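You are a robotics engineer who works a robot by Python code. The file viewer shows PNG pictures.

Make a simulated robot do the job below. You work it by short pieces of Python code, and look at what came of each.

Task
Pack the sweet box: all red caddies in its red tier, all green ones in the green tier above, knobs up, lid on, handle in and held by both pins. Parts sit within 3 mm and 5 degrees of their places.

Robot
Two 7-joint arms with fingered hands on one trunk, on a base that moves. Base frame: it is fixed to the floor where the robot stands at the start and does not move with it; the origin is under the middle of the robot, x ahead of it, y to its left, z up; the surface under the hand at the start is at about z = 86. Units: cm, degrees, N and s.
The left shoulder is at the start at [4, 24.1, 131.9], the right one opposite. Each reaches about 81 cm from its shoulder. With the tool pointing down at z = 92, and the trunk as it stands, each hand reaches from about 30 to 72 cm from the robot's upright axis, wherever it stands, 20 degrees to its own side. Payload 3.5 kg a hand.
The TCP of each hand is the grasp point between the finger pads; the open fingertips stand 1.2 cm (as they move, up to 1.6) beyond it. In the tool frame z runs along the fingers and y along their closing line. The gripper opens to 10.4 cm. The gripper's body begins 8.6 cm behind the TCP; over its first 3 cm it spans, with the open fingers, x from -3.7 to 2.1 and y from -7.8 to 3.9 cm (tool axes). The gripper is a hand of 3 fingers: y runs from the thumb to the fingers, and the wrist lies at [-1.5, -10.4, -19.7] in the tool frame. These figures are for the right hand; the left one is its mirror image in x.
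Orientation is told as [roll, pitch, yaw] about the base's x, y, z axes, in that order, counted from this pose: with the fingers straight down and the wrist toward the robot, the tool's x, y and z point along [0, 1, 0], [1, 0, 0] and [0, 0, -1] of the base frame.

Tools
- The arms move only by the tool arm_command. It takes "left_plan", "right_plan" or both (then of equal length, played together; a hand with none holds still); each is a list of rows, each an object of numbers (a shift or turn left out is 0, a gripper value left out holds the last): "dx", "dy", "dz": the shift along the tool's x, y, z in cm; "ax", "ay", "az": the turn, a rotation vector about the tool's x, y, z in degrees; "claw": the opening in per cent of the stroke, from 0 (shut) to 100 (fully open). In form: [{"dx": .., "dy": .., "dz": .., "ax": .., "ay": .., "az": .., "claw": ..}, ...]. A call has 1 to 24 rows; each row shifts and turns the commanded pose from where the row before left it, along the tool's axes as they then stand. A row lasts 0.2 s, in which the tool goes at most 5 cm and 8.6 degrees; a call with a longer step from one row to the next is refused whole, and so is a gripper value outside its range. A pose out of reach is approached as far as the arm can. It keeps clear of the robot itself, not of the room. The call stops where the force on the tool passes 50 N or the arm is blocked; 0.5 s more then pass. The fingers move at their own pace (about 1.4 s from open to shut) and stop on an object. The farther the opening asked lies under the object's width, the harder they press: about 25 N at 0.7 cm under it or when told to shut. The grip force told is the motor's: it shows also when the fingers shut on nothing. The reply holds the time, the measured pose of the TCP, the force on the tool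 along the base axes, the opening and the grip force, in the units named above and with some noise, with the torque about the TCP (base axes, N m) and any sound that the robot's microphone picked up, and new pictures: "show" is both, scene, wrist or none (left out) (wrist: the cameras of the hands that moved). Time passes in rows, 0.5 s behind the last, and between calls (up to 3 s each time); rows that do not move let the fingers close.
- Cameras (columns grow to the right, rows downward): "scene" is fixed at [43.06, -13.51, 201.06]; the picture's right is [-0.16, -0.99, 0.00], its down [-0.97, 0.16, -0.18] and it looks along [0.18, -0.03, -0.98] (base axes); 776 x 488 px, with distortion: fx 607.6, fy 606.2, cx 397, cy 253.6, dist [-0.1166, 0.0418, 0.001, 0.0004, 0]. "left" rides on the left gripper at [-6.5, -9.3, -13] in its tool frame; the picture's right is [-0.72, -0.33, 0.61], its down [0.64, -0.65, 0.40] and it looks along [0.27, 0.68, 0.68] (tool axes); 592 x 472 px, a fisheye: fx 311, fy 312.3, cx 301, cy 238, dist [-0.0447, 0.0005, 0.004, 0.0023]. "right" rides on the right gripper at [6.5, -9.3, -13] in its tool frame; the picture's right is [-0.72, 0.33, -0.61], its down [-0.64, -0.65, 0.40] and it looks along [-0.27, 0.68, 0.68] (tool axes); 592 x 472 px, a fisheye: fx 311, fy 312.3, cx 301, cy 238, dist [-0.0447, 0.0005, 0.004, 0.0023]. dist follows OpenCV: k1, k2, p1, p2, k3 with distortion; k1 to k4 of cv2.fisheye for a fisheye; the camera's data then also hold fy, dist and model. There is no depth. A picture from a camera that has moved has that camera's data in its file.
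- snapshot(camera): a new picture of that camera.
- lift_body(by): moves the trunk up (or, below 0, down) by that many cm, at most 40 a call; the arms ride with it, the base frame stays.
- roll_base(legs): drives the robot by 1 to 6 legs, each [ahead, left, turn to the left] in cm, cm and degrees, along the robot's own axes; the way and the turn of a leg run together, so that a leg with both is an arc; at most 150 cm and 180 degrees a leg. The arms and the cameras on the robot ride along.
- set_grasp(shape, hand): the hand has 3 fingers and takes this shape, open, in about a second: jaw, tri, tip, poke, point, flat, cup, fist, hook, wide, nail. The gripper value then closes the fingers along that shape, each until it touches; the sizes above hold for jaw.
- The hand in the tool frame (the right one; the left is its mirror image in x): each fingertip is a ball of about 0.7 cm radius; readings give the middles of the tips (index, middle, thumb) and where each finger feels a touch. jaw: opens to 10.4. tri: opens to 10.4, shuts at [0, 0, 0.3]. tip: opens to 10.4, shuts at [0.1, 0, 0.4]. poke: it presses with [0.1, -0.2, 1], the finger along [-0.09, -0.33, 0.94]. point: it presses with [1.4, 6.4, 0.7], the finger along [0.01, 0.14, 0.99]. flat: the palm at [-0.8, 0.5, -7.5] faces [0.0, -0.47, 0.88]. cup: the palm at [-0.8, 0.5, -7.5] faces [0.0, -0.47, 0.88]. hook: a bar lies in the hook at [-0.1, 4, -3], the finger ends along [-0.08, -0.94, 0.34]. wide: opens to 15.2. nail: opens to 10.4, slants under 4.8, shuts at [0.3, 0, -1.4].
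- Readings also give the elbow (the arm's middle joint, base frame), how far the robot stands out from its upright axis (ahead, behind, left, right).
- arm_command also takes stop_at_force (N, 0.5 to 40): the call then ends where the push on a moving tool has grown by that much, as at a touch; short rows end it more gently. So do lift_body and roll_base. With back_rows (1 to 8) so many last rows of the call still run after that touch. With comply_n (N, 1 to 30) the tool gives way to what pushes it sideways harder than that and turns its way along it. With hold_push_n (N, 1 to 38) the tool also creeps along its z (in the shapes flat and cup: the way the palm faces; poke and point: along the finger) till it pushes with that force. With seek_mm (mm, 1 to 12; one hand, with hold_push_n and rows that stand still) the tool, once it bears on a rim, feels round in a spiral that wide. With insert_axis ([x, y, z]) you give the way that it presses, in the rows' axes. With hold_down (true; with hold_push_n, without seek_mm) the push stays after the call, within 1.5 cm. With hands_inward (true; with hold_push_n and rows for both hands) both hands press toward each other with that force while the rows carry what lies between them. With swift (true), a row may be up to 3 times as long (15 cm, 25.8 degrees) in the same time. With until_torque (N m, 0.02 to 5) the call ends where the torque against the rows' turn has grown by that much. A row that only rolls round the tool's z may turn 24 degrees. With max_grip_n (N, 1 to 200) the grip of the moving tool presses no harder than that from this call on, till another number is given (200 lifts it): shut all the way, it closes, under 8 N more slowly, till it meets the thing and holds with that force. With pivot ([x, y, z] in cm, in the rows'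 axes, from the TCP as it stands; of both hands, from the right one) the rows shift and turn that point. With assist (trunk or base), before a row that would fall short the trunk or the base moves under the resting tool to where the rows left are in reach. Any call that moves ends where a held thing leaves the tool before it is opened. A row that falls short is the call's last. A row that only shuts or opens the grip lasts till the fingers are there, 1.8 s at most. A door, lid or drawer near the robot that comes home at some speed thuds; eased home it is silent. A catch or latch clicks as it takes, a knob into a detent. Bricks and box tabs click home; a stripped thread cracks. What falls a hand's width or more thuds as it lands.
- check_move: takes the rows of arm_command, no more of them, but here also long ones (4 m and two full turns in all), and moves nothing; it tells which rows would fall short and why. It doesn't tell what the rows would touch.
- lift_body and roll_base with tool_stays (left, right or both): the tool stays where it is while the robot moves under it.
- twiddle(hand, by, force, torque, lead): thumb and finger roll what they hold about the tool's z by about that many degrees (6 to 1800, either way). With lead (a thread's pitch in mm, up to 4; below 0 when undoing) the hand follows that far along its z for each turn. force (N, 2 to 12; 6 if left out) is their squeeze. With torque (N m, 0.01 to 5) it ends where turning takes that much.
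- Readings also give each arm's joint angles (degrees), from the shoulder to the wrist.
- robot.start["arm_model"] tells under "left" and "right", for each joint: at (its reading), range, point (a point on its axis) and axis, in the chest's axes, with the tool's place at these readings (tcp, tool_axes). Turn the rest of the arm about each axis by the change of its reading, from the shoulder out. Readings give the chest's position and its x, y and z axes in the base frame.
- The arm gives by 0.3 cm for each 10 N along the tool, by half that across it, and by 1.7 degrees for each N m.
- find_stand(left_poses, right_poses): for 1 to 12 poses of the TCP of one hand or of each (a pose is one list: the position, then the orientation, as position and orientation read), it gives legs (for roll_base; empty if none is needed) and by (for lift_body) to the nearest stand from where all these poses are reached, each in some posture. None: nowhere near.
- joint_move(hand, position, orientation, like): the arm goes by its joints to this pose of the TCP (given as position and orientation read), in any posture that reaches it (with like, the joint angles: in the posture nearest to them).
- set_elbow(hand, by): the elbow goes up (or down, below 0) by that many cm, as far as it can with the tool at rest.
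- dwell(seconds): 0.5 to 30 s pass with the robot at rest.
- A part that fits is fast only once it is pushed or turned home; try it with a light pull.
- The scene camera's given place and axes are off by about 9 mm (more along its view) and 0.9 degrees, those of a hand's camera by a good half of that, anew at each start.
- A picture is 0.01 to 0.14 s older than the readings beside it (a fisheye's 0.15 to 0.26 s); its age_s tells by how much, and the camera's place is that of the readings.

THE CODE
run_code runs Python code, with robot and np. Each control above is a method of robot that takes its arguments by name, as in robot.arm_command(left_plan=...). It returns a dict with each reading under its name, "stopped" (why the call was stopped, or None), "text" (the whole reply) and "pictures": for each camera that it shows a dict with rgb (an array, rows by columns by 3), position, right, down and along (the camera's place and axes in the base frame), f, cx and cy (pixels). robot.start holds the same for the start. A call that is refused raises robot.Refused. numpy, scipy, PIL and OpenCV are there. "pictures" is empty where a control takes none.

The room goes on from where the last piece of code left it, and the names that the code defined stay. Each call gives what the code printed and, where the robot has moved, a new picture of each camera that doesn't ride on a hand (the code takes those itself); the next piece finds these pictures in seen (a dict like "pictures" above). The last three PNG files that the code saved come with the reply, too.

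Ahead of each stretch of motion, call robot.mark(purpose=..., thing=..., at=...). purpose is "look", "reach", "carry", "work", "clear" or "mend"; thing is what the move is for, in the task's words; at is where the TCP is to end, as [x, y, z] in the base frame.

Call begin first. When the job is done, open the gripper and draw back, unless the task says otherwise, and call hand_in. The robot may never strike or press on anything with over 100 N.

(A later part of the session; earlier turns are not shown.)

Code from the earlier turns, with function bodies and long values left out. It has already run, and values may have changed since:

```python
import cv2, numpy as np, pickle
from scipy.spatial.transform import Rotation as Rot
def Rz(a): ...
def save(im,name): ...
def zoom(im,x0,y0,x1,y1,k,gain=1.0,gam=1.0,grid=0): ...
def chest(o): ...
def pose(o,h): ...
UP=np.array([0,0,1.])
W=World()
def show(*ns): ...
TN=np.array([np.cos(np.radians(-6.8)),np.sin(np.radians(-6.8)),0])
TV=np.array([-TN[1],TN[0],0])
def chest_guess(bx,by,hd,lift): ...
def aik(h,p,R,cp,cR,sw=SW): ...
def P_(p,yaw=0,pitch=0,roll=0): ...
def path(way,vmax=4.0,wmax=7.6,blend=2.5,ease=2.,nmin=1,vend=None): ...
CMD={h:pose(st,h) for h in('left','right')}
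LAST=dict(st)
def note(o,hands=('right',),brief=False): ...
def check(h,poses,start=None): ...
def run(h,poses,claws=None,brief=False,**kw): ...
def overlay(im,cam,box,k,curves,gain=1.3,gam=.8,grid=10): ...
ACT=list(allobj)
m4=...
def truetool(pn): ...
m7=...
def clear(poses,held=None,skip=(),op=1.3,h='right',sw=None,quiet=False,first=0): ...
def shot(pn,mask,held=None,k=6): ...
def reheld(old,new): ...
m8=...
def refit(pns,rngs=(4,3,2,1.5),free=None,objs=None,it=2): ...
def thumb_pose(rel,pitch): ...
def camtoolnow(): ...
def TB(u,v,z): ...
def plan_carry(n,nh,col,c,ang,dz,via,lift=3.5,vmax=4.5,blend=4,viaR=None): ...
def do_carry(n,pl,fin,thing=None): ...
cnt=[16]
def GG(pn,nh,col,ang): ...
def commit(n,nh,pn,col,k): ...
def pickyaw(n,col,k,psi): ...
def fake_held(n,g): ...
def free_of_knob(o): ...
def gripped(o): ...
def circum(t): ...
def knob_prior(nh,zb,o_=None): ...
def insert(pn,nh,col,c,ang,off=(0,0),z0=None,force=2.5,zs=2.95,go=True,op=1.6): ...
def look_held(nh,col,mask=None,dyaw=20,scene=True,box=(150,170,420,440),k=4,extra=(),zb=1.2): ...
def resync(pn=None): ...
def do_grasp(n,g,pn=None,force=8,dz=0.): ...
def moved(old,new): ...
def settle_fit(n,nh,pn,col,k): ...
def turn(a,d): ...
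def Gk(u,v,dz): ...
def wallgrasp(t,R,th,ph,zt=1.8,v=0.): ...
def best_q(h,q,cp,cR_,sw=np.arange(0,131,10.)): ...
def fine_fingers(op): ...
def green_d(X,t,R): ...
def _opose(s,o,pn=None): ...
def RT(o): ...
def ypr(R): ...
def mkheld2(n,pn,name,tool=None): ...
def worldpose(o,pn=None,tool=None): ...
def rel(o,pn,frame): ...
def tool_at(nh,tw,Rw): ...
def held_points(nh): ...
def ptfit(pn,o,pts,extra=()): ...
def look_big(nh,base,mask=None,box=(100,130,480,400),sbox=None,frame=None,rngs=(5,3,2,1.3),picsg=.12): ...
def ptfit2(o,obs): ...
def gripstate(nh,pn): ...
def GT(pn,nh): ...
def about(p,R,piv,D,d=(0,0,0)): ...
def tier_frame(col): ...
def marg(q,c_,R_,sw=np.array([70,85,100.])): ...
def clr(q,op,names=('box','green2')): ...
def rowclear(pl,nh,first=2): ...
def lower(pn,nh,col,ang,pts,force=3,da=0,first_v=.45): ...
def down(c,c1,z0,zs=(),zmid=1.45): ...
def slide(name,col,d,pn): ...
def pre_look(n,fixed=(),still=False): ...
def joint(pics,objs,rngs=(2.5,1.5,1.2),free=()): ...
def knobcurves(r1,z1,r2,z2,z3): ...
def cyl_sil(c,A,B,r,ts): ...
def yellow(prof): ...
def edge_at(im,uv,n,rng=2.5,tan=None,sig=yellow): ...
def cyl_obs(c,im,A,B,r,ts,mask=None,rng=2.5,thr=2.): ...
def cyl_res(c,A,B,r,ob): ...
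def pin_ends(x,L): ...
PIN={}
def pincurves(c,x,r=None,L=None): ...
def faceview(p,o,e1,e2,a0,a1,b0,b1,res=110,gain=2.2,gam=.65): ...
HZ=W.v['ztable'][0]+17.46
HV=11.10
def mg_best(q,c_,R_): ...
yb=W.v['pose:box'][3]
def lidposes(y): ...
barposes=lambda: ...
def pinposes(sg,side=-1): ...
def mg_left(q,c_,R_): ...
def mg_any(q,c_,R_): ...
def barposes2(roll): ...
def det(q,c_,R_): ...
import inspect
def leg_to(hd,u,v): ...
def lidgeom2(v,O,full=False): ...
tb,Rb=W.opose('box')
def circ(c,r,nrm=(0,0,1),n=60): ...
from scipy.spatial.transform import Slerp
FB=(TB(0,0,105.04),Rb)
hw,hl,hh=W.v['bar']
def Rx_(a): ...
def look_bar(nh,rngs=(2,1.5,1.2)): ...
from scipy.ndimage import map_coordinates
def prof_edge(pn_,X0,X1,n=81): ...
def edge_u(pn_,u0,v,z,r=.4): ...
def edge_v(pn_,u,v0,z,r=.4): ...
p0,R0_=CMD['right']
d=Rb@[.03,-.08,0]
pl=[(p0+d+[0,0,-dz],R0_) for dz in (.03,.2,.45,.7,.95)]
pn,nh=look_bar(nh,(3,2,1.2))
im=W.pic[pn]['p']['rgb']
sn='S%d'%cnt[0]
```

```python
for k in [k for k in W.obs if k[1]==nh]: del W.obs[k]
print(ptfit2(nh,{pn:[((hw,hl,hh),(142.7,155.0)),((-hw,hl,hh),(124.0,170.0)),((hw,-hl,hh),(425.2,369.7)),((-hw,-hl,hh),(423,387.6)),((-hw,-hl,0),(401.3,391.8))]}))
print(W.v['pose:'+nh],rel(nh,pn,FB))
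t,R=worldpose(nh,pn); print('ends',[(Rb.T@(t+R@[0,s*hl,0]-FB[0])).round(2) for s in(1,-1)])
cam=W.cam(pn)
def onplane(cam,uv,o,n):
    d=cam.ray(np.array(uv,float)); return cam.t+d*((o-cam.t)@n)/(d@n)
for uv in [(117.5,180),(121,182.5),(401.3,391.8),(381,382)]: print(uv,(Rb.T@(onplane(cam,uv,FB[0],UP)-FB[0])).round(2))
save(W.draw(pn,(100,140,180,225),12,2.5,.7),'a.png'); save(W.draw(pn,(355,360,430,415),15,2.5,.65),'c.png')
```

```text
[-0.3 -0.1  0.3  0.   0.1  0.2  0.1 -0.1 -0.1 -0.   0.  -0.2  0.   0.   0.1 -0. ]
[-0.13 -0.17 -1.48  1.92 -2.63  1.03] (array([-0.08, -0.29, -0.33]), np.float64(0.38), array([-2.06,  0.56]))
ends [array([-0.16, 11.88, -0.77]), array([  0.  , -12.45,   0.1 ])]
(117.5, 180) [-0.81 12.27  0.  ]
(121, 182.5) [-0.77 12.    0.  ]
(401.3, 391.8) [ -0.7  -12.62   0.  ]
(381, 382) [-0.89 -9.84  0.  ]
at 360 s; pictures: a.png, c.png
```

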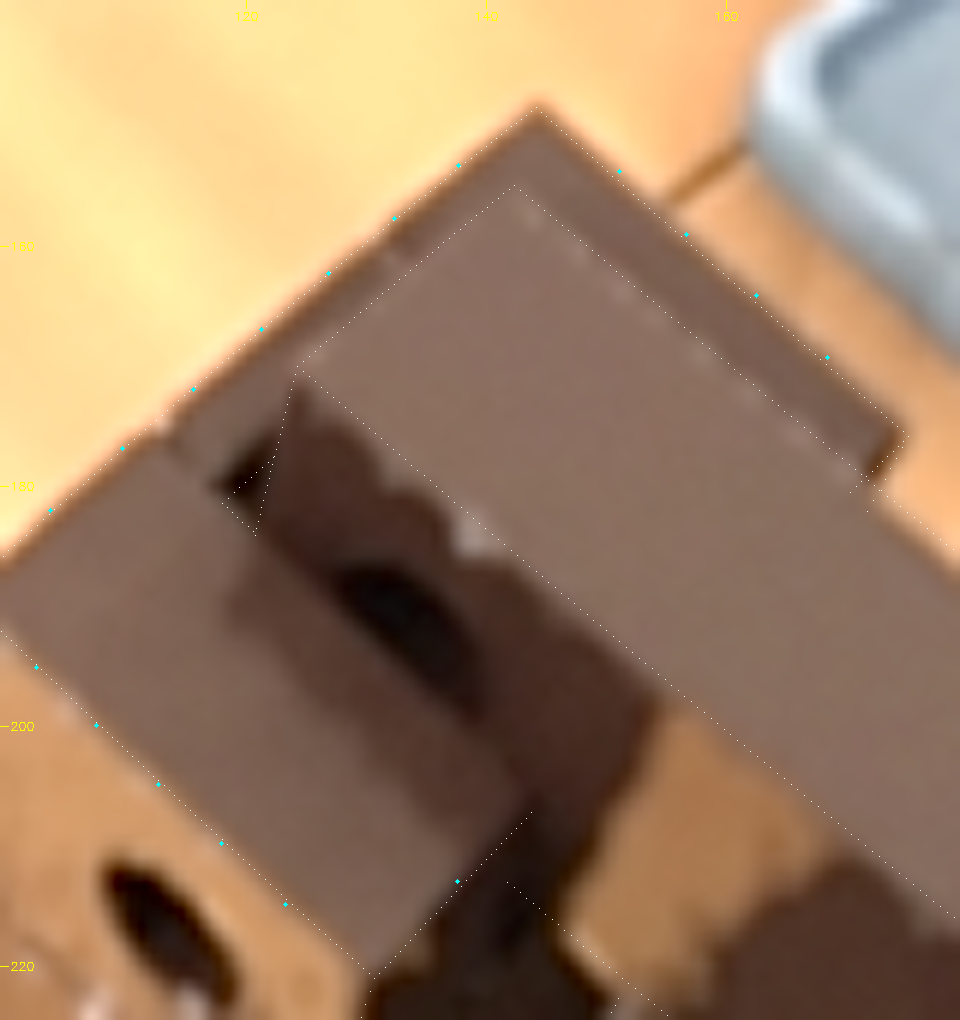

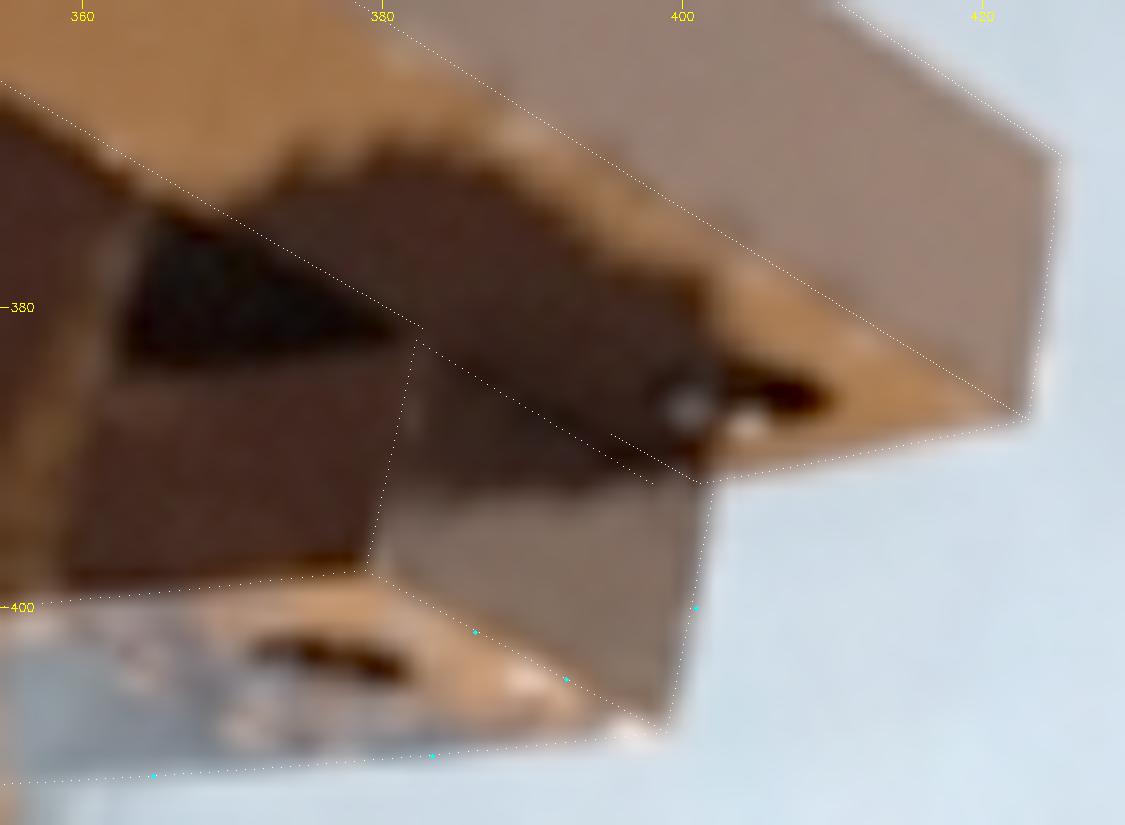

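```python
p0,R0_=CMD['right']; dv=Rb@[0,.3,0]
Dr=lambda a:Rb@Rx_(a)@Rb.T
pl=[(p0+dv*.55,R0_),(p0+dv,R0_),(p0+dv,R0_),(p0+dv*.9+[0,0,-.18],Dr(1.1)@R0_),(p0+dv*.8+[0,0,-.4],Dr(2.2)@R0_)]
o=run('right',pl+[pl[-1]]*2,stop_at_force=4)
cnt[0]+=1; pn='R%d'%cnt[0]; nh=reheld(nh,'barh%d'%cnt[0]); shot(pn,m7|m8,nh,k=8); W.sg['pic:'+pn][:]=.12
refit([pn],(3,2,1.3),free=['pic:'+pn],objs=ACT); print(Rb.T@(truetool(pn)[0]-FB[0]))
im=W.pic[pn]['p']['rgb']
save(zoom(im,90,130,180,225,11,2.8,.7,10),'a.png'); save(zoom(im,355,360,430,415,15,2.6,.65,5),'c.png')
```

```text
right t 362.7 pos [ 63.65  10.99 105.78] ori [2.5, 0.1, -6.0] err [-0.1  -0.28  0.08] [-0.04 -0.19 -0.21] F [1.5, -1.7, -1.2] T [-0.01, -0.04, -0.03] open 1.14 grip 9.9
   q [112.6, 45.8, -90.5, 130.0, 67.8, -99.2, 104.8] elbow [56.15, -17.93, 124.28] tips [[0.93, 1.2, 0.46], [-0.94, 1.35, 0.38], [0.03, -1.31, 0.36]]
    left_mean force : [0.11, 0.17, -0.04]
    right_mean force : [0.45, -2.25, -0.76]
    right_touch : [[0.91, 0.84, 0.43], [-0.86, 0.81, 0.35], [-0.08, -0.78, 0.29]]
    right joints allow a turn about the tool's z of : [110.0, -250.0]
    stopped in row 7 (right hand) : the force on the tool changed by as much as was asked; the commanded pose now lies on the row's line, as far along as the tool got
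   STOPPED: stopped in row 7 (right hand): the force on the tool changed by as much as was asked; the commanded pose now lies on the row's line, as far along as the tool got
[0.02 0.08 0.68]
at 363 s; pictures: scene, a.png, c.png
```

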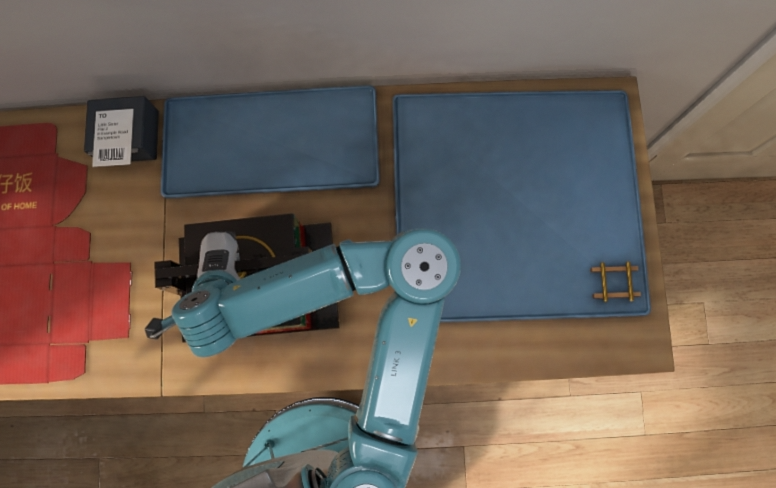

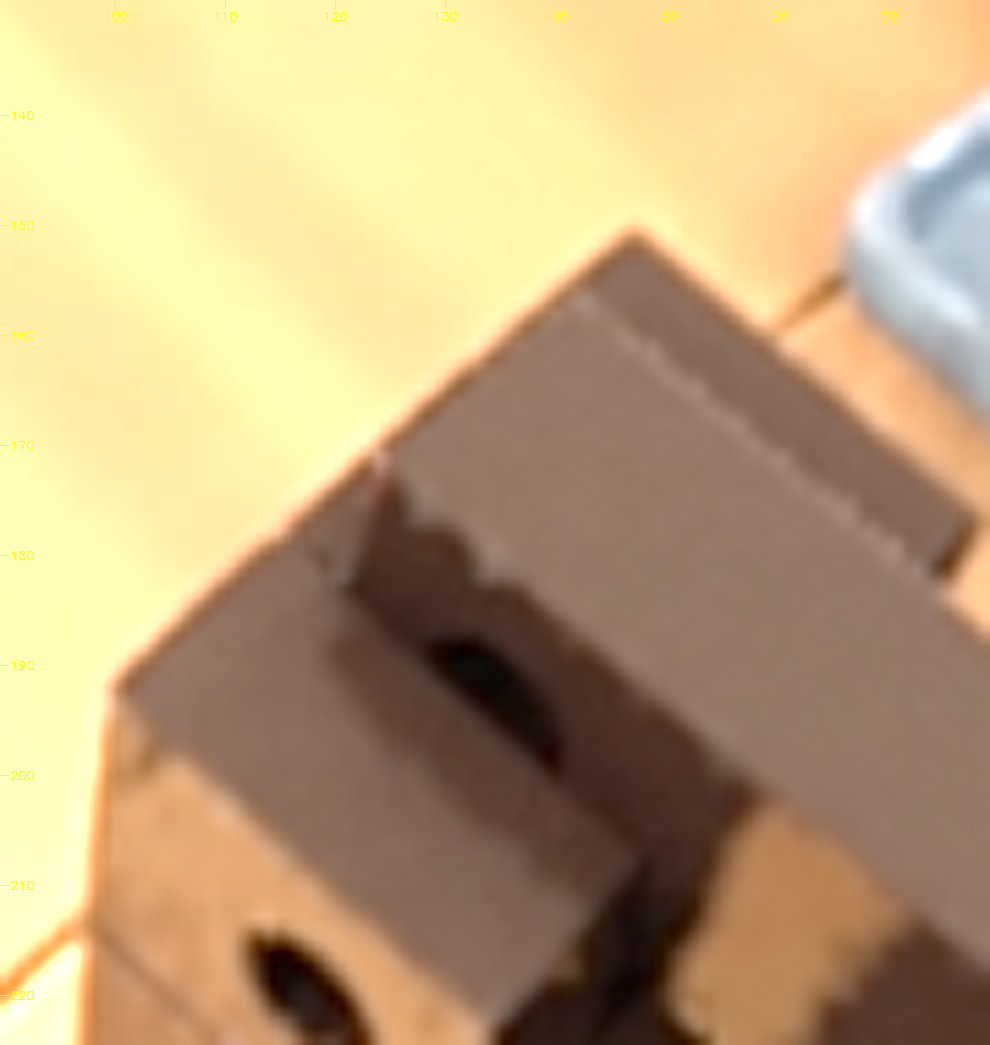

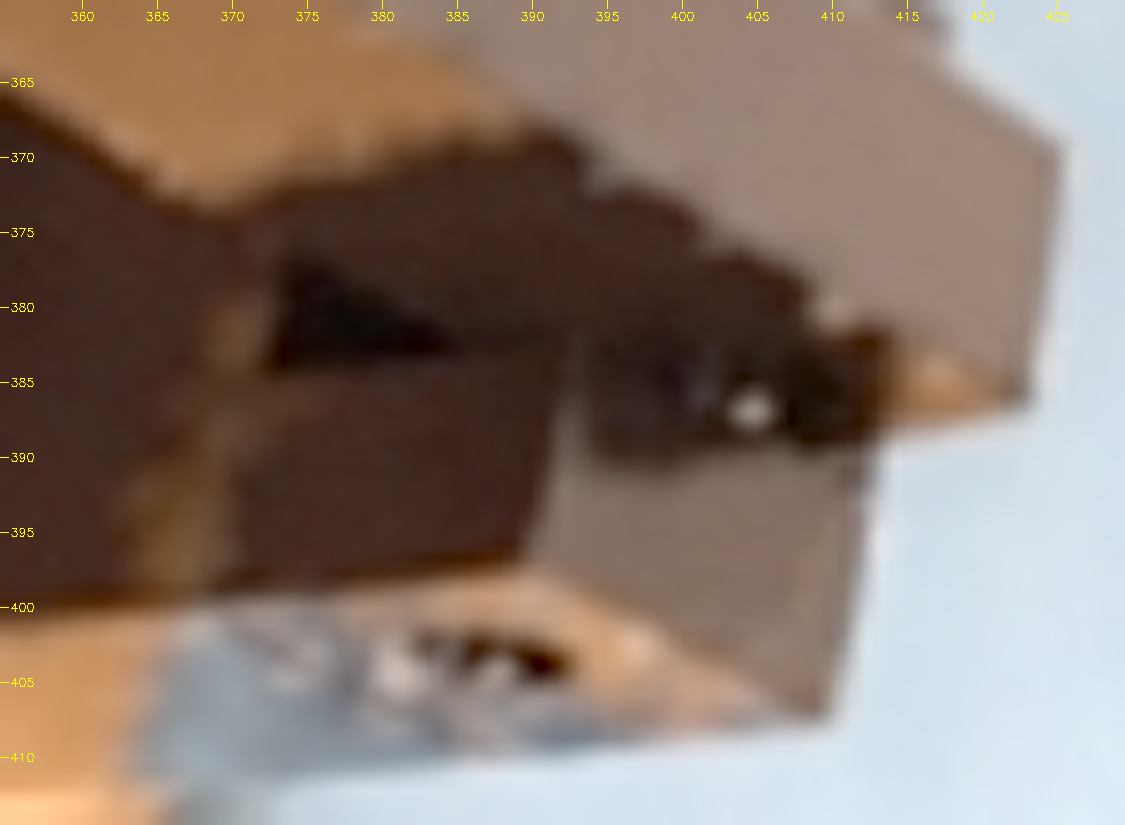

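```python
print(ptfit2(nh,{pn:[((hw,hl,hh),(142.0,155.8)),((-hw,hl,hh),(123.8,170.8)),((hw,-hl,hh),(425.4,369.2)),((-hw,-hl,hh),(423.2,386.8))]}))
print(W.v['pose:'+nh],rel(nh,pn,FB))
p0,R0_=CMD['right']; dv=Rb@[0,-.12,0]
pl=[(p0+dv*f+[0,0,-dz],R0_) for f,dz in ((.8,.1),(1,.4),(1,.75),(1,1.05),(1,1.25),(1,1.4),(1,1.5))]
o=run('right',pl+[pl[-1]]*2,stop_at_force=4.5)
cnt[0]+=1; pn='R%d'%cnt[0]; nh=reheld(nh,'barh%d'%cnt[0]); shot(pn,m7|m8,nh,k=8); W.sg['pic:'+pn][:]=.12
refit([pn],(3,2,1.3),free=['pic:'+pn],objs=ACT); print(Rb.T@(truetool(pn)[0]-FB[0]))
im=W.pic[pn]['p']['rgb']
save(zoom(im,90,115,190,225,10,2.8,.7,10),'a.png'); save(zoom(im,355,345,445,415,12,2.6,.65,5),'c.png')
```

```text
[-0.1 -0.1  0.1  0.  -0.   0.   0.   0.   0.   0.  -0.   0.  -0.  -0. ]
[-0.09 -0.15 -1.53  1.96 -2.95  0.98] (array([-0.07, -0.  , -0.85]), np.float64(0.34), array([-0.37,  0.86]))
right t 364.8 pos [ 63.74  10.95 104.55] ori [2.5, 0.1, -6.0] err [0.1  0.08 0.27] [0. 0. 0.] F [0.6, -0.3, 0.9] T [0.01, -0.04, 0.02] open 1.18 grip 10.1
   q [111.0, 46.2, -91.4, 130.7, 65.7, -98.6, 105.5] elbow [56.16, -18.17, 123.76] tips [[0.93, 1.2, 0.46], [-0.94, 1.35, 0.38], [0.03, -1.39, 0.21]]
    right_touch : [[0.94, 0.68, 0.47], [-0.87, 0.87, 0.26], [0.08, -0.9, 0.24]]
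    right joints allow a turn about the tool's z of : [80.0, -250.0]
    stopped in row 8 (right hand) : the force on the tool changed by as much as was asked; the commanded pose now lies on the row's line, as far along as the tool got
   STOPPED: stopped in row 8 (right hand): the force on the tool changed by as much as was asked; the commanded pose now lies on the row's line, as far along as the tool got
[ 0.03 -0.04 -0.59]
at 365 s; pictures: scene, a.png, c.png
```

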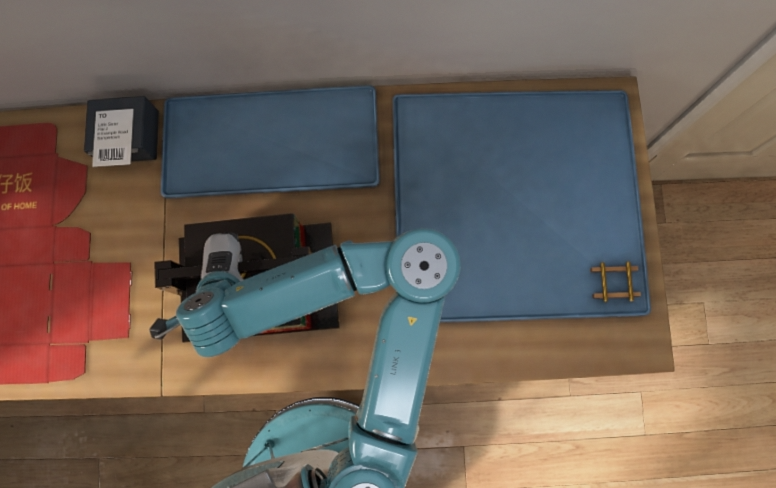

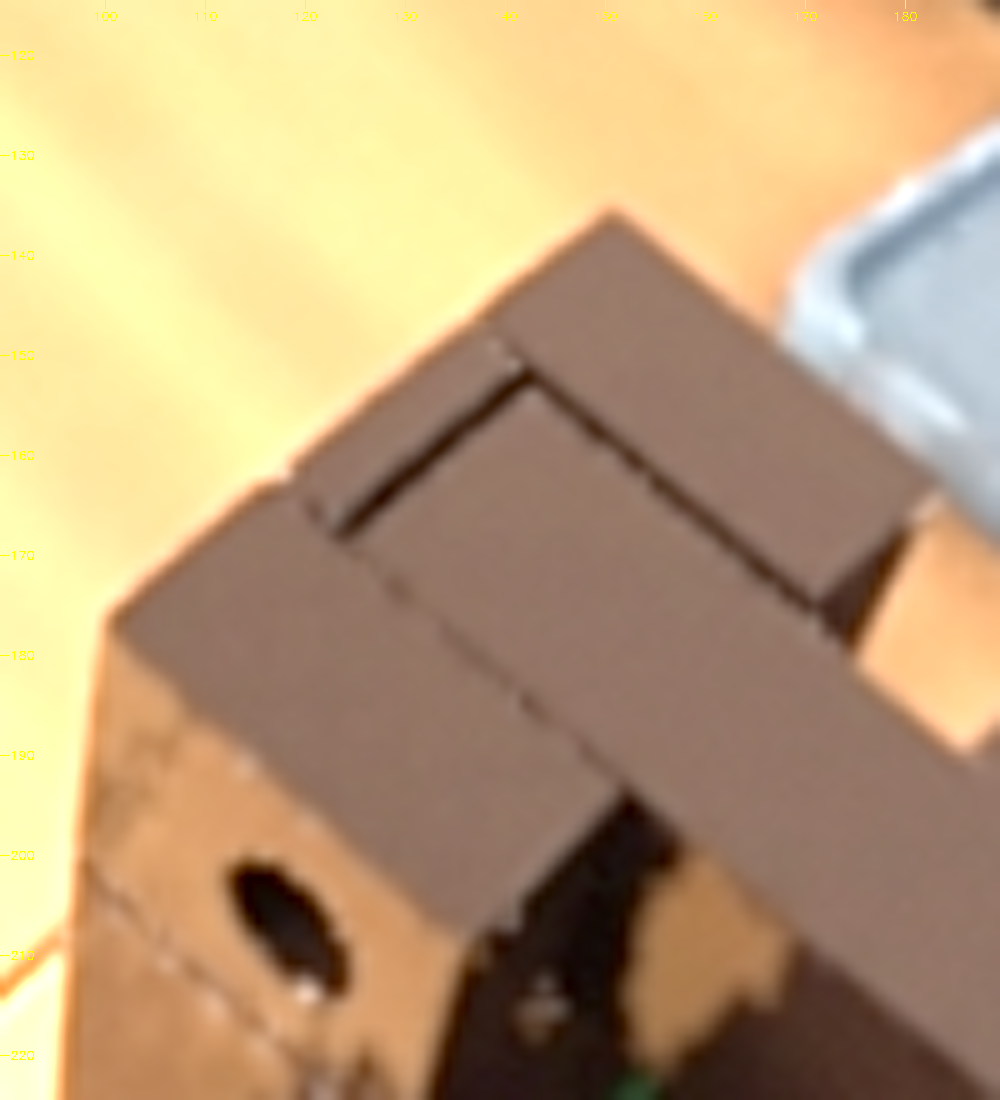

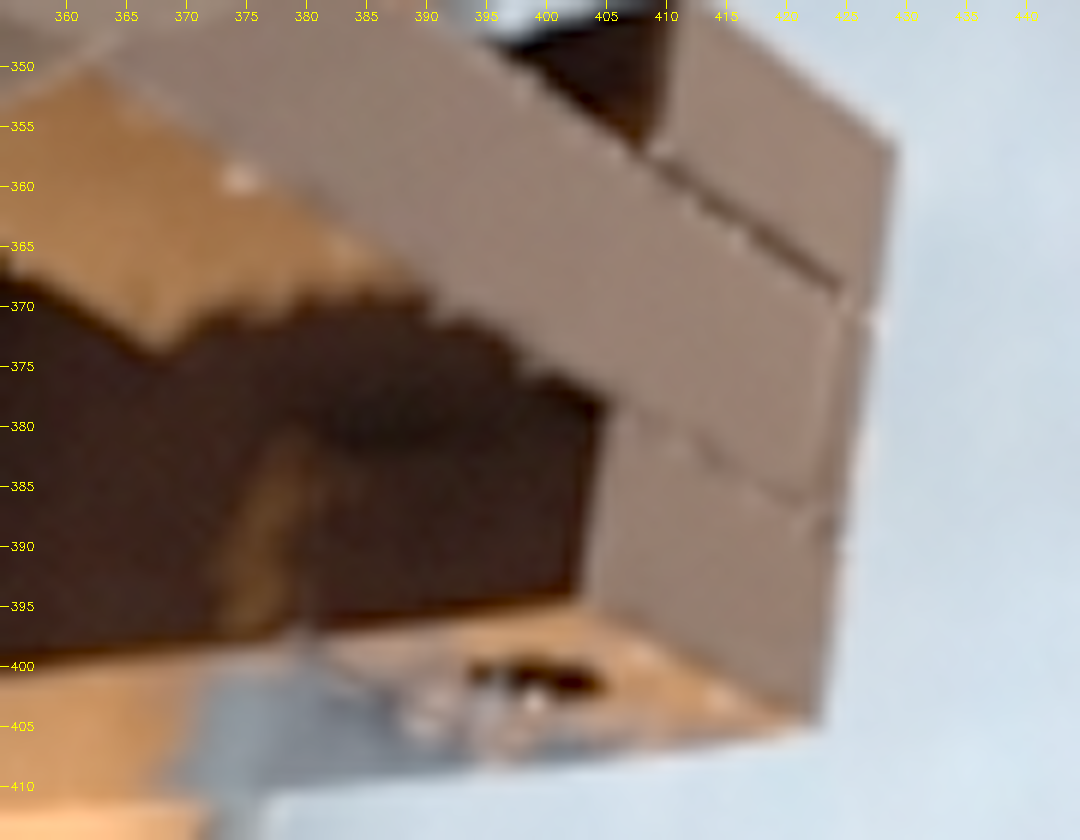

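```python
def gapw(pn_,X0,X1,n=61):
    c=W.cam(pn_); im=W.pic[pn_]['p']['rgb'].astype(float).mean(2); s=np.linspace(0,1,n); uv=c.proj(X0+(X1-X0)*s[:,None])
    L=map_coordinates(im,[uv[:,1],uv[:,0]],order=3); return L
def gap(pn_,pts,d,r=.3):
    L=np.mean([gapw(pn_,p_-d*r,p_+d*r) for p_ in pts],0); ref=np.linspace(L[:6].mean(),L[-6:].mean(),len(L)); dk=(ref-L)/ref; x=np.linspace(-r,r,len(L))
    return round(dk.mean()*2*r,3),round((np.maximum(dk,0)**2*x).sum()/(np.maximum(dk,0)**2).sum(),3),L[::6].round()
print('left end',gap(pn,[TB(u_,12.2,105.04) for u_ in np.linspace(-.5,.5,7)],Rb[:,1]))
print('left far',gap(pn,[TB(.82,v_,105.04) for v_ in np.linspace(10.3,11.9,9)],Rb[:,0]))
print('left near',gap(pn,[TB(-.82,v_,105.04) for v_ in np.linspace(10.3,11.9,9)],Rb[:,0]))
print('right end',gap(pn,[TB(u_,-12.2,105.04) for u_ in np.linspace(-.5,.5,7)],Rb[:,1]))
print('right far',gap(pn,[TB(.82,-v_,105.04) for v_ in np.linspace(10.3,11.9,9)],Rb[:,0]))
print('right near',gap(pn,[TB(-.82,-v_,105.04) for v_ in np.linspace(10.3,11.9,9)],Rb[:,0]))
print(W.pic[pn]['p']['rgb'][203:206,115:118].mean())
```

```text
left end (np.float64(0.116), np.float64(-0.007), array([33., 33., 34., 30., 14.,  6., 18., 31., 34., 34., 33.]))
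left far (np.float64(0.087), np.float64(0.004), array([33., 33., 34., 31., 22., 14., 20., 30., 34., 34., 34.]))
left near (np.float64(0.024), np.float64(-0.006), array([32., 32., 32., 32., 29., 27., 30., 32., 32., 32., 32.]))
right end (np.float64(-0.023), np.float64(-0.214), array([34., 33., 33., 35., 37., 39., 39., 38., 37., 37., 37.]))
right far (np.float64(0.081), np.float64(0.06), array([37., 38., 38., 38., 32., 24., 21., 25., 31., 35., 37.]))
right near (np.float64(0.018), np.float64(0.073), array([35., 35., 35., 35., 35., 33., 32., 33., 35., 36., 36.]))
1.5138888
at 365 s; pictures: none, as the robot has not moved
```

```python
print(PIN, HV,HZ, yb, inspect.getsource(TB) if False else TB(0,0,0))
def ppose(p,yaw,sg,th):
    # hand with closing line across the pin; th = lean about the pin's axis
    R=P_([0,0,0],yaw+90*sg)[1]; ax=Rz(yaw)[:,0]
    return np.array(p,float),Rot.from_rotvec(np.radians(th)*ax).as_matrix()@R
c_,R_=chest(LAST)
for sg in (1,-1):
  for th in (-35,-20,0,20,35):
    mp=[min(mg_any(ppose(PIN[k][:3]+[0,0,dz],-8.9,sg,th),c_,R_) for dz in(.3,4)) for k in'AB']
    mi=[min(mg_any(ppose(TB(side*u,v,HZ+.3),yb,sg,th),c_,R_) for u in(9.2,3.9)) for side in(-1,1) for v in(HV,-HV)]
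    print(sg,th,'pick',np.round(mp),'near L,R far L,R',np.round(mi))
```

```text
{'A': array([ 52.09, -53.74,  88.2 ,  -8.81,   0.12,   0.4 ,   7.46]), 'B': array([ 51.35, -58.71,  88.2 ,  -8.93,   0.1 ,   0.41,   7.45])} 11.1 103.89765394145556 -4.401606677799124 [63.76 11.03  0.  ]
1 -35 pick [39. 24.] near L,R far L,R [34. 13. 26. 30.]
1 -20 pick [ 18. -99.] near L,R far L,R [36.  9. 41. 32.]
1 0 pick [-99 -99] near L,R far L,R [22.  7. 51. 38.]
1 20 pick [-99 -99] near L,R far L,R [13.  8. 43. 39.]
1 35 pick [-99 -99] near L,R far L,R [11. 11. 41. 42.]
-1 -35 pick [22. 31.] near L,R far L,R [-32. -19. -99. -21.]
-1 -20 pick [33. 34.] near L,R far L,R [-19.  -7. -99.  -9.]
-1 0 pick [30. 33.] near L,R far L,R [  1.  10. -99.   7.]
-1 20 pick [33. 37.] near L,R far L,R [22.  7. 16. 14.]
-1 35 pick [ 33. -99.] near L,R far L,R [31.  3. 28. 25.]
at 365 s; pictures: none, as the robot has not moved
```

```python
res=[]
for hd in (-7,5,17):
  for u in (11,13,15.5):
    for v in (-9,-5,-1,3,7):
        b=u*TN+v*TV; c_,R_=chest_guess(b[0],b[1],hd,-14)
        mp=[min(mg_any(ppose(PIN[k][:3]+[0,0,dz],-8.9,1,0),c_,R_) for dz in(.3,4)) for k in'AB']
        mi=[min(mg_any(ppose(TB(u_,v_,HZ+.3),yb,1,0),c_,R_) for u_ in(9.2,3.9)) for v_ in(HV,-HV)]
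        res.append((min(mp+mi),hd,u,v,mp,mi))
res.sort(key=lambda r:-r[0])
for r in res[:14]: print(round(r[0]),r[1:4],np.round(r[4]),np.round(r[5]))
```

```text
22 (17, 15.5, 3) [32. 22.] [32. 35.]
21 (17, 15.5, -1) [30. 31.] [21. 39.]
20 (17, 13, 3) [31. 20.] [29. 42.]
17 (17, 11, 3) [30. 17.] [17. 47.]
12 (5, 15.5, 7) [28. 12.] [16. 46.]
3 (17, 15.5, 7) [25.  3.] [41. 32.]
-99 (-7, 11, -9) [37. 33.] [-99 -99]
-99 (-7, 11, -5) [32. 32.] [-99 -99]
-99 (-7, 11, -1) [34. 25.] [-99 -99]
-99 (-7, 11, 3) [ 27. -99.] [-99.   6.]
-99 (-7, 11, 7) [  9. -99.] [-99.  21.]
-99 (-7, 13, -9) [38. 32.] [-99 -99]
-99 (-7, 13, -5) [33. 32.] [-99 -99]
-99 (-7, 13, -1) [32. 27.] [-99.  14.]
at 365 s; pictures: none, as the robot has not moved
```

```python
res=[]
for hd in (17,24,31):
  for u in (13,14.5,16):
    for v in (-4,-1.5,1,3):
        b=u*TN+v*TV; c_,R_=chest_guess(b[0],b[1],hd,-14)
        mp=[min(mg_any(ppose(PIN[k][:3]+[0,0,dz],-8.9,1,0),c_,R_) for dz in(.3,4)) for k in'AB']
        mi=[min(mg_any(ppose(TB(u_,v_,HZ+.3),yb,1,0),c_,R_) for u_ in(9.2,3.9)) for v_ in(HV,-HV)]
        res.append((min(mp+mi),hd,u,v,mp,mi))
res.sort(key=lambda r:-r[0])
for r in res[:12]: print(round(r[0]),r[1:4],np.round(r[4]),np.round(r[5]))
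hd,u,v=res[0][1:4]; b=u*TN+v*TV; c_,R_=chest_guess(b[0],b[1],hd,-14)
for q in [ppose(PIN[k][:3]+[0,0,.3],-8.9,1,0) for k in 'AB']+[ppose(TB(u_,v_,HZ+.3),yb,1,0) for v_ in(HV,-HV) for u_ in(9.2,3.9)]:
    r=aik('right',*q,c_,R_,np.array([20,40,60,80,100.])); print(q[0].round(1),det(q,c_,R_),r[1].max(1).round())
```

```text
27 (17, 16, 1) [30. 27.] [28. 36.]
26 (17, 14.5, 1) [33. 26.] [26. 40.]
25 (24, 13, -1.5) [25. 27.] [31. 38.]
23 (17, 16, 3) [32. 23.] [33. 34.]
23 (24, 14.5, 1) [24. 23.] [41. 32.]
22 (24, 14.5, -1.5) [22. 27.] [35. 35.]
22 (24, 16, 1) [22. 24.] [42. 29.]
22 (24, 13, 1) [27. 22.] [40. 36.]
22 (17, 14.5, 3) [32. 22.] [31. 38.]
21 (24, 14.5, -4) [21. 24.] [26. 38.]
21 (17, 16, -1.5) [29. 32.] [21. 39.]
20 (17, 13, 3) [31. 20.] [29. 42.]
[ 52.1 -53.7  88.5] 33@130 [ 63 113 -96  78 -28  73  56] [-20.  -8.   5.  18.  29.]
[ 51.4 -58.7  88.5] 32@130 [  70  109 -102   62  -28   83   50] [-18.  -9.   2.  12.  22.]
[ 73.8  21.4 104.2] 28@90 [105   5 -88  51 108 -62 -25] [12. 19. 25. 28. 28.]
[ 68.5  21.8 104.2] 32@90 [105  10 -87  69 100 -59 -10] [12. 21. 28. 32. 33.]
[ 72.1  -0.7 104.2] 49@90 [108  48 -91  94 111 -61 -25] [ 2. 16. 31. 46. 42.]
[ 66.8  -0.3 104.2] 36@70 [ 85  48 -60 108  94 -76 -11] [-1. 15. 31. 36. 36.]
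at 365 s; pictures: none, as the robot has not moved
```

```python
SWX=np.arange(40,171,10.)
def mg_neg(q,c_,R_,full=False):
    r=aik('right',*q,c_,R_,SWX)
    if r is None: return -99
    Q,mg,E,w=r; m_=np.where(Q[...,5]<0,np.minimum(mg,Q[...,3]-15),-99)
    i,j=np.unravel_index(np.argmax(m_),m_.shape)
    return (int(m_[i,j]),int(SWX[i]),Q[i,j].round().astype(int).tolist()) if full else m_[i,j]
res=[]
for hd in (12,17,24):
  for u in (13,14.5,16):
    for v in (-4,-1.5,1,3):
      b=u*TN+v*TV; c_,R_=chest_guess(b[0],b[1],hd,-14)
      mi=[min(mg_neg(ppose(TB(u_,v_,HZ+.3),yb,1,0),c_,R_) for u_ in(9.2,3.9)) for v_ in(HV,-HV)]
      for th in (0,-12):
        mp=[min(mg_neg(ppose(PIN[k][:3]+[0,0,dz],-8.9,1,th),c_,R_) for dz in(.3,4)) for k in'AB']
        res.append((min(mp+mi),hd,u,v,th,mp,mi))
res.sort(key=lambda r:-r[0])
for r in res[:10]: print(round(r[0]),r[1:5],np.round(r[5]),np.round(r[6]))
print()
for r in [r for r in res if r[4]==0][:6]: print(round(r[0]),r[1:5],np.round(r[5]),np.round(r[6]))
hd,u,v=[r for r in res if r[4]==0][0][1:4]; b=u*TN+v*TV; c_,R_=chest_guess(b[0],b[1],hd,-14)
for q in [ppose(PIN[k][:3]+[0,0,.3],-8.9,1,0) for k in 'AB']: print(mg_neg(q,c_,R_,True))
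```

```text
30 (17, 14.5, 3, -12) [30. 31.] [31. 38.]
29 (17, 13, 3, -12) [33. 30.] [29. 42.]
28 (17, 16, 3, -12) [28. 31.] [33. 34.]
27 (17, 16, 1, -12) [27. 29.] [28. 36.]
26 (17, 14.5, 1, -12) [29. 32.] [26. 40.]
24 (24, 13, 3, -12) [24. 28.] [44. 34.]
24 (24, 13, -1.5, 0) [24. 24.] [31. 38.]
24 (17, 16, 1, 0) [27. 24.] [28. 36.]
23 (24, 13, 1, -12) [23. 27.] [40. 36.]
23 (17, 14.5, 1, 0) [27. 23.] [26. 40.]

24 (24, 13, -1.5, 0) [24. 24.] [31. 38.]
24 (17, 16, 1, 0) [27. 24.] [28. 36.]
23 (17, 14.5, 1, 0) [27. 23.] [26. 40.]
22 (12, 16, 3, 0) [27. 22.] [22. 40.]
21 (24, 14.5, -1.5, 0) [21. 24.] [35. 35.]
21 (17, 16, -1.5, 0) [27. 27.] [21. 39.]
(25, 110, [94, 121, -108, 77, 135, -80, -113])
(25, 110, [98, 117, -111, 61, 135, -89, -121])
at 365 s; pictures: none, as the robot has not moved
```

```python
resync(pn); p0,R0_=CMD['right']
robot.mark(purpose='clear',thing='handle',at=[float(p0[0]),float(p0[1]),108.8])
o=run('right',[(p0+[0,0,.05],R0_)]*2,[26,26])
ok=all(x is None for x in (o.get('right_touch') or [None])) and o['right_opening']>2.2
print(ok)
if ok:
    Rn=P_([0,0,0],6)[1]; sl=Slerp([0,1],Rot.from_matrix([R0_,Rn]))
    pl=[(p0+[dx,0,dz],sl(f).as_matrix()) for dx,dz,f in ((0,.8,0),(0,2.2,0),(.3,3.6,.45),(.8,4.4,1))]
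    o=run('right',pl)
```

```text
resync [-0.01  0.03 -0.02]
right t 366.4 pos [ 63.72  10.96 104.52] ori [2.5, 0.2, -6.0] err [-0.01 -0.02 -0.06] [-0.02  0.03  0.04] F [0.3, 0.0, -0.8] T [-0.02, 0.03, -0.03] open 2.51 grip 0.1
   q [110.9, 46.3, -91.4, 130.8, 65.7, -98.6, 105.5] elbow [56.16, -18.17, 123.76] tips [[0.91, 2.13, 0.42], [-0.87, 2.04, 0.46], [-0.11, -2.09, 0.24]]
    right joints allow a turn about the tool's z of : [80.0, -250.0]
True
right t 367.6 pos [ 64.61  10.99 108.93] ori [0.2, -0.2, 6.1] err [ 0.08  0.01 -0.  ] [ 0.22 -0.18  0.1 ] F [0.9, -0.7, -0.3] T [0.01, -0.02, 0.02] open 2.51 grip 0.1
   q [114.7, 48.5, -86.6, 127.4, 70.9, -95.1, 87.6] elbow [55.35, -19.39, 124.85] tips [[0.91, 2.13, 0.42], [-0.87, 2.04, 0.46], [-0.11, -2.09, 0.24]]
    right joints allow a turn about the tool's z of : [120.0, -230.0]
at 368 s; pictures: scene
```

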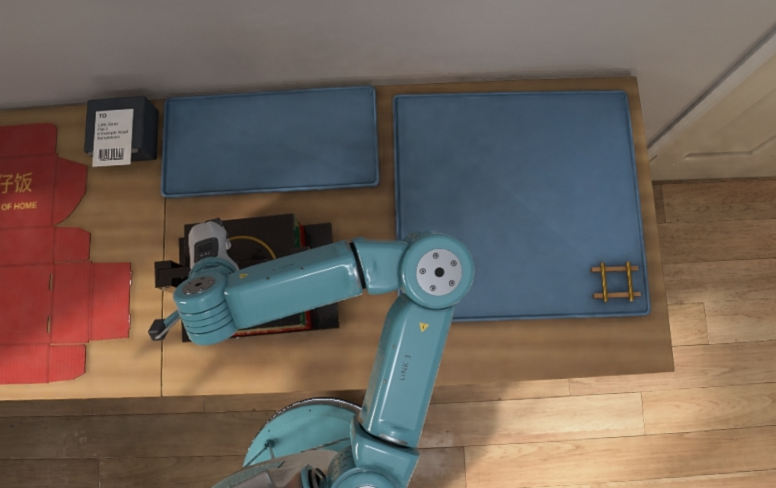

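```python
W.obj['bar3']=dict(W.obj['bar'],zref=[('ztable',0)],hand=False); W.par('pose:bar3',[tb[0],tb[1],18.6-2.13,yb,0,0],[.1,.1,.1,.3,.3,.5]); ACT.append('bar3')
cnt[0]+=1; pn='R%d'%cnt[0]; shot(pn,m4); W.sg['pic:'+pn][:]=.12
refit([pn],(3,2,1.3),free=['pic:'+pn],objs=['box','lid5']); show('pic:'+pn)
save(zoom(W.pic[pn]['p']['rgb'],40,100,460,472,3,1.6,.7,20),'a.png')
lg=leg_to(17,14.3,1); print(lg)
robot.mark(purpose='reach',thing='pin',at=[float(x) for x in PIN['A'][:3]])
o=robot.roll_base(legs=[lg]); CMD['right']=pose(o,'right'); CMD['left']=pose(o,'left'); note(o)
print(o['robot x, y, heading'],o['left_position'],o['chest position'])
```

```text
pic:R96 [-0.16  0.01  0.28 -0.29  0.27  0.5 ] +- [0.03 0.03 0.01 0.06 0.05 0.04]
[-4.834008707341137, -14.991557293955273, -0.1999999999999993]
right t 369.3 pos [ 64.35  -4.81 108.85] ori [0.1, -0.1, 5.7] err [0. 0. 0.] [0. 0. 0.] F [-0.6, -0.7, 0.3] T [0.02, 0.0, 0.04] open 2.51 grip 0.1
   q [114.7, 48.4, -86.6, 127.4, 70.9, -95.3, 87.7] elbow [54.67, -35.16, 125.12] tips [[0.91, 2.13, 0.42], [-0.87, 2.04, 0.46], [-0.11, -2.09, 0.24]]
[14.83, -0.53, 16.9] [38.09, 46.27, 108.75] [19.52, 1.04, 118.72]
at 369 s; pictures: scene, a.png
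```

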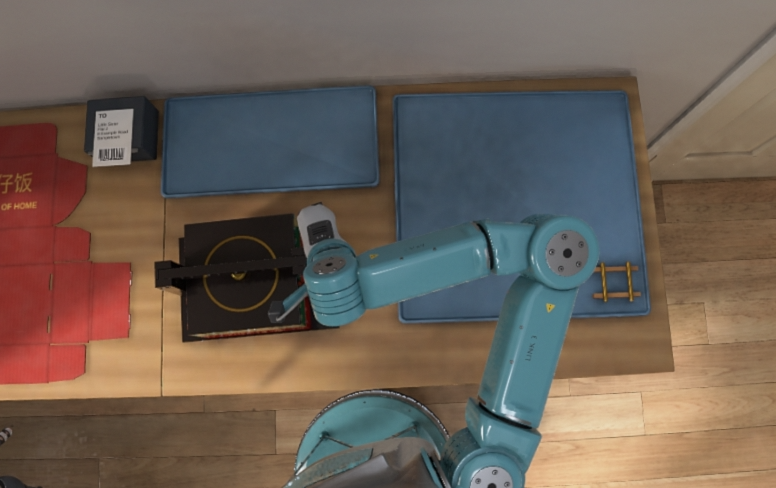

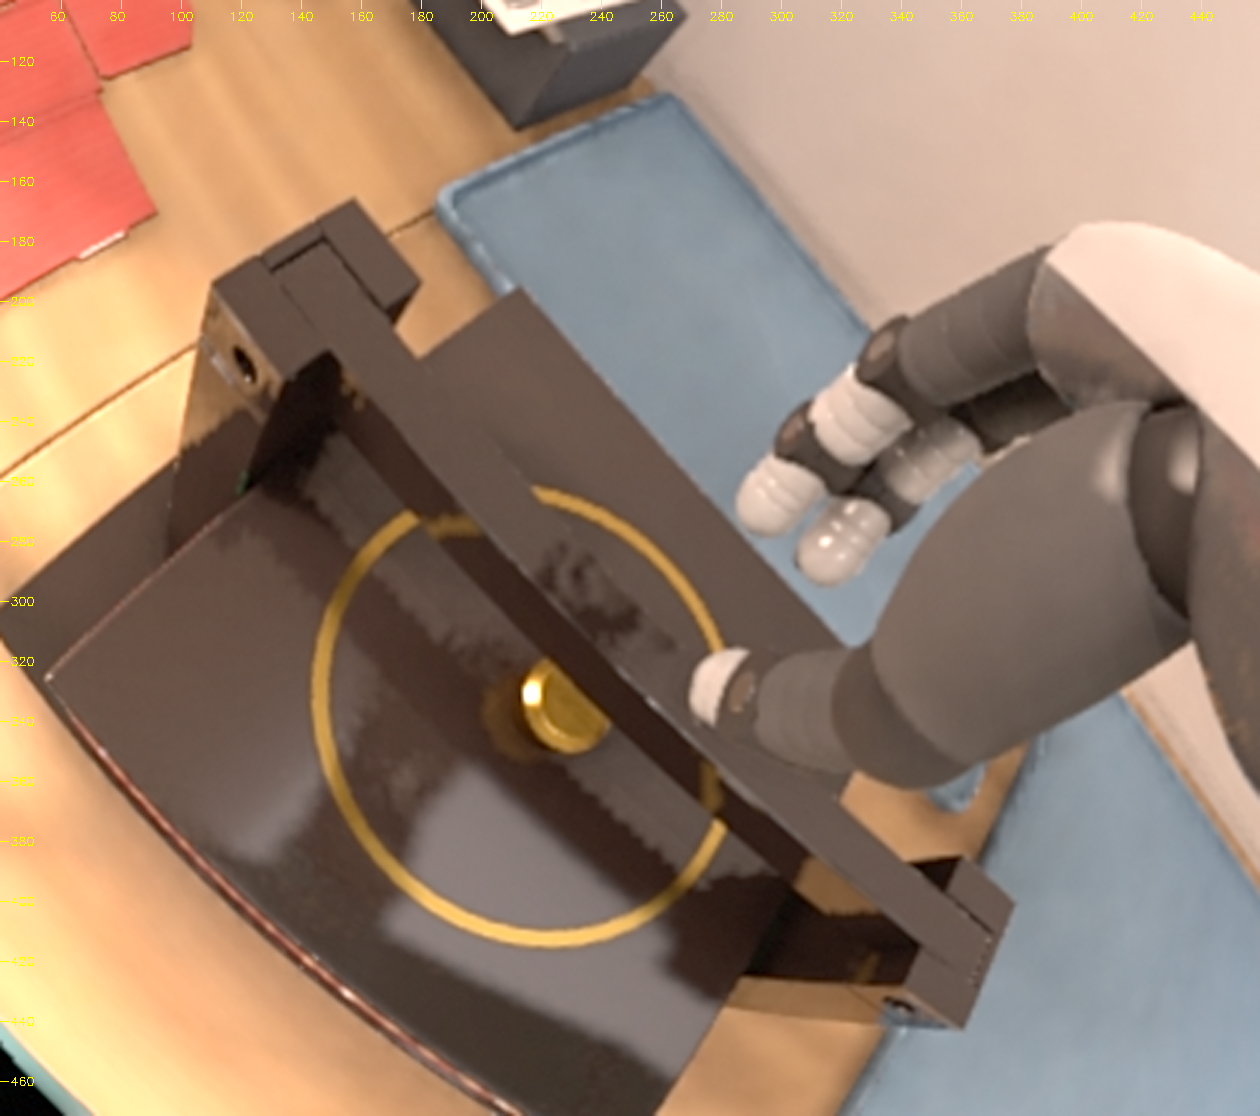

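```python
resync(); p0,R0_=CMD['right']; c_,R_=chest(LAST)
def pinaxis(k): return Rz(PIN[k][3])[:,0]
OFF=.4
gA=P_(PIN['A'][:3]+pinaxis('A')*OFF+[0,0,.33],PIN['A'][3]+90); hv=(gA[0]+[0,0,4.2],gA[1])
way=[(p0,R0_),P_([64,-22,106.5],35),P_([56.5,-46,98.5],72),hv]
pl=path(way,blend=5); print(len(pl))
print([tuple(q[0].round(1).tolist()) for q in pl]); print([int(mg_neg(q,c_,R_)) for q in pl])
ck=check('right',pl+[gA]); clear(pl,op=2.5)
```

```text
resync [-0.1   0.02  0.09]
16
[(64.2, -5.7, 108.8), (64.2, -8.6, 108.4), (64.1, -12.4, 107.9), (64.1, -16.3, 107.3), (63.9, -20.1, 106.7), (63.3, -23.8, 105.8), (62.3, -27.4, 104.7), (61.2, -30.9, 103.5), (60.1, -34.4, 102.4), (59.0, -37.9, 101.2), (57.9, -41.4, 100.0), (56.8, -44.9, 98.7), (55.4, -48.0, 96.9), (54.0, -50.9, 94.9), (52.9, -53.1, 93.3), (52.5, -53.8, 92.7)]
[15, 12, 10, 10, 12, 15, 17, 21, 26, 32, 31, 31, 31, 31, 28, 26]
check: every row is in reach
clear {'tips': (3.79, 'box13', 0), 'hand': (6.94, 'box12', 0), 'arm': (21.19, 'box13', 0)} swivel 92.0 min joint margin 10
at 369 s; pictures: scene
```

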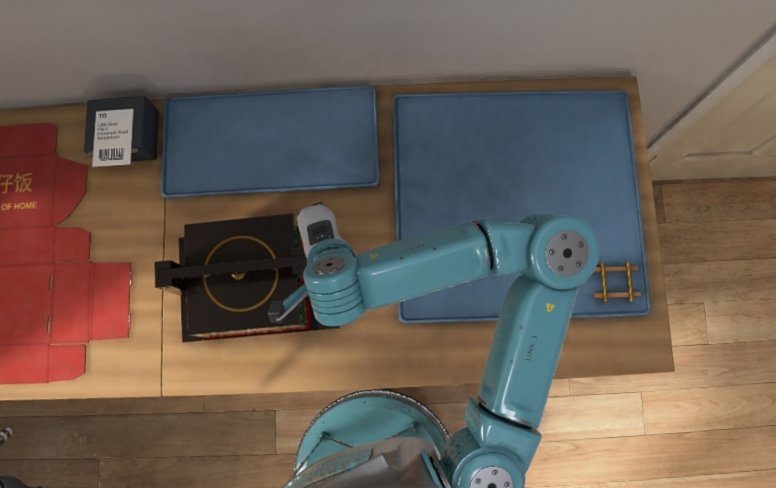

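```python
robot.mark(purpose='reach',thing='pin',at=[float(x) for x in gA[0]])
o=run('right',pl+[pl[-1]]*3,list(np.linspace(25,20,len(pl)))+[20]*3)
cnt[0]+=1; pn='R%d'%cnt[0]; shot(pn,m4,k=12); W.sg['pic:'+pn][:]=.12
refit([pn],(3,2,1.3),free=['pic:'+pn],objs=['box','green2']); show('pic:'+pn)
im=W.pic[pn]['p']['rgb']; cam=W.cam(pn)
save(zoom(im,0,0,592,472,2,1.2,.8,20),'a.png')
uv=cam.proj(np.array([TB(-10,-10,98),TB(10,-10,98)])); print(uv)
save(overlay(im,cam,(190,240,340,400),7,pincurves(cam,PIN['A'])+pincurves(cam,PIN['B']),1.2,.8,10),'b.png')
```

```text
right t 373.1 pos [ 52.55 -53.67  92.61] ori [0.1, -0.3, 81.5] err [ 0.06  0.13 -0.12] [0.31 0.05 0.31] F [0.7, 0.0, -0.6] T [-0.01, -0.02, -0.04] open 2.01 grip 0.1
   q [110.5, 114.3, -105.5, 75.2, 122.6, -93.3, -103.5] elbow [27.7, -51.66, 115.17] tips [[0.9, 1.73, 0.33], [-0.91, 1.84, 0.43], [-0.03, -1.9, 0.26]]
    left_mean force : [-0.1, 0.16, -0.12]
    right_mean force : [0.14, 0.12, 0.16]
    right joints allow a turn about the tool's z of : [240.0, -90.0]
pic:R97 [ 0.06  0.04 -0.04  0.    0.02  0.07] +- [0.09 0.08 0.09 0.08 0.08 0.09]
[[379.32  39.56]
 [442.88 109.73]]
at 373 s; pictures: scene, a.png, b.png
```

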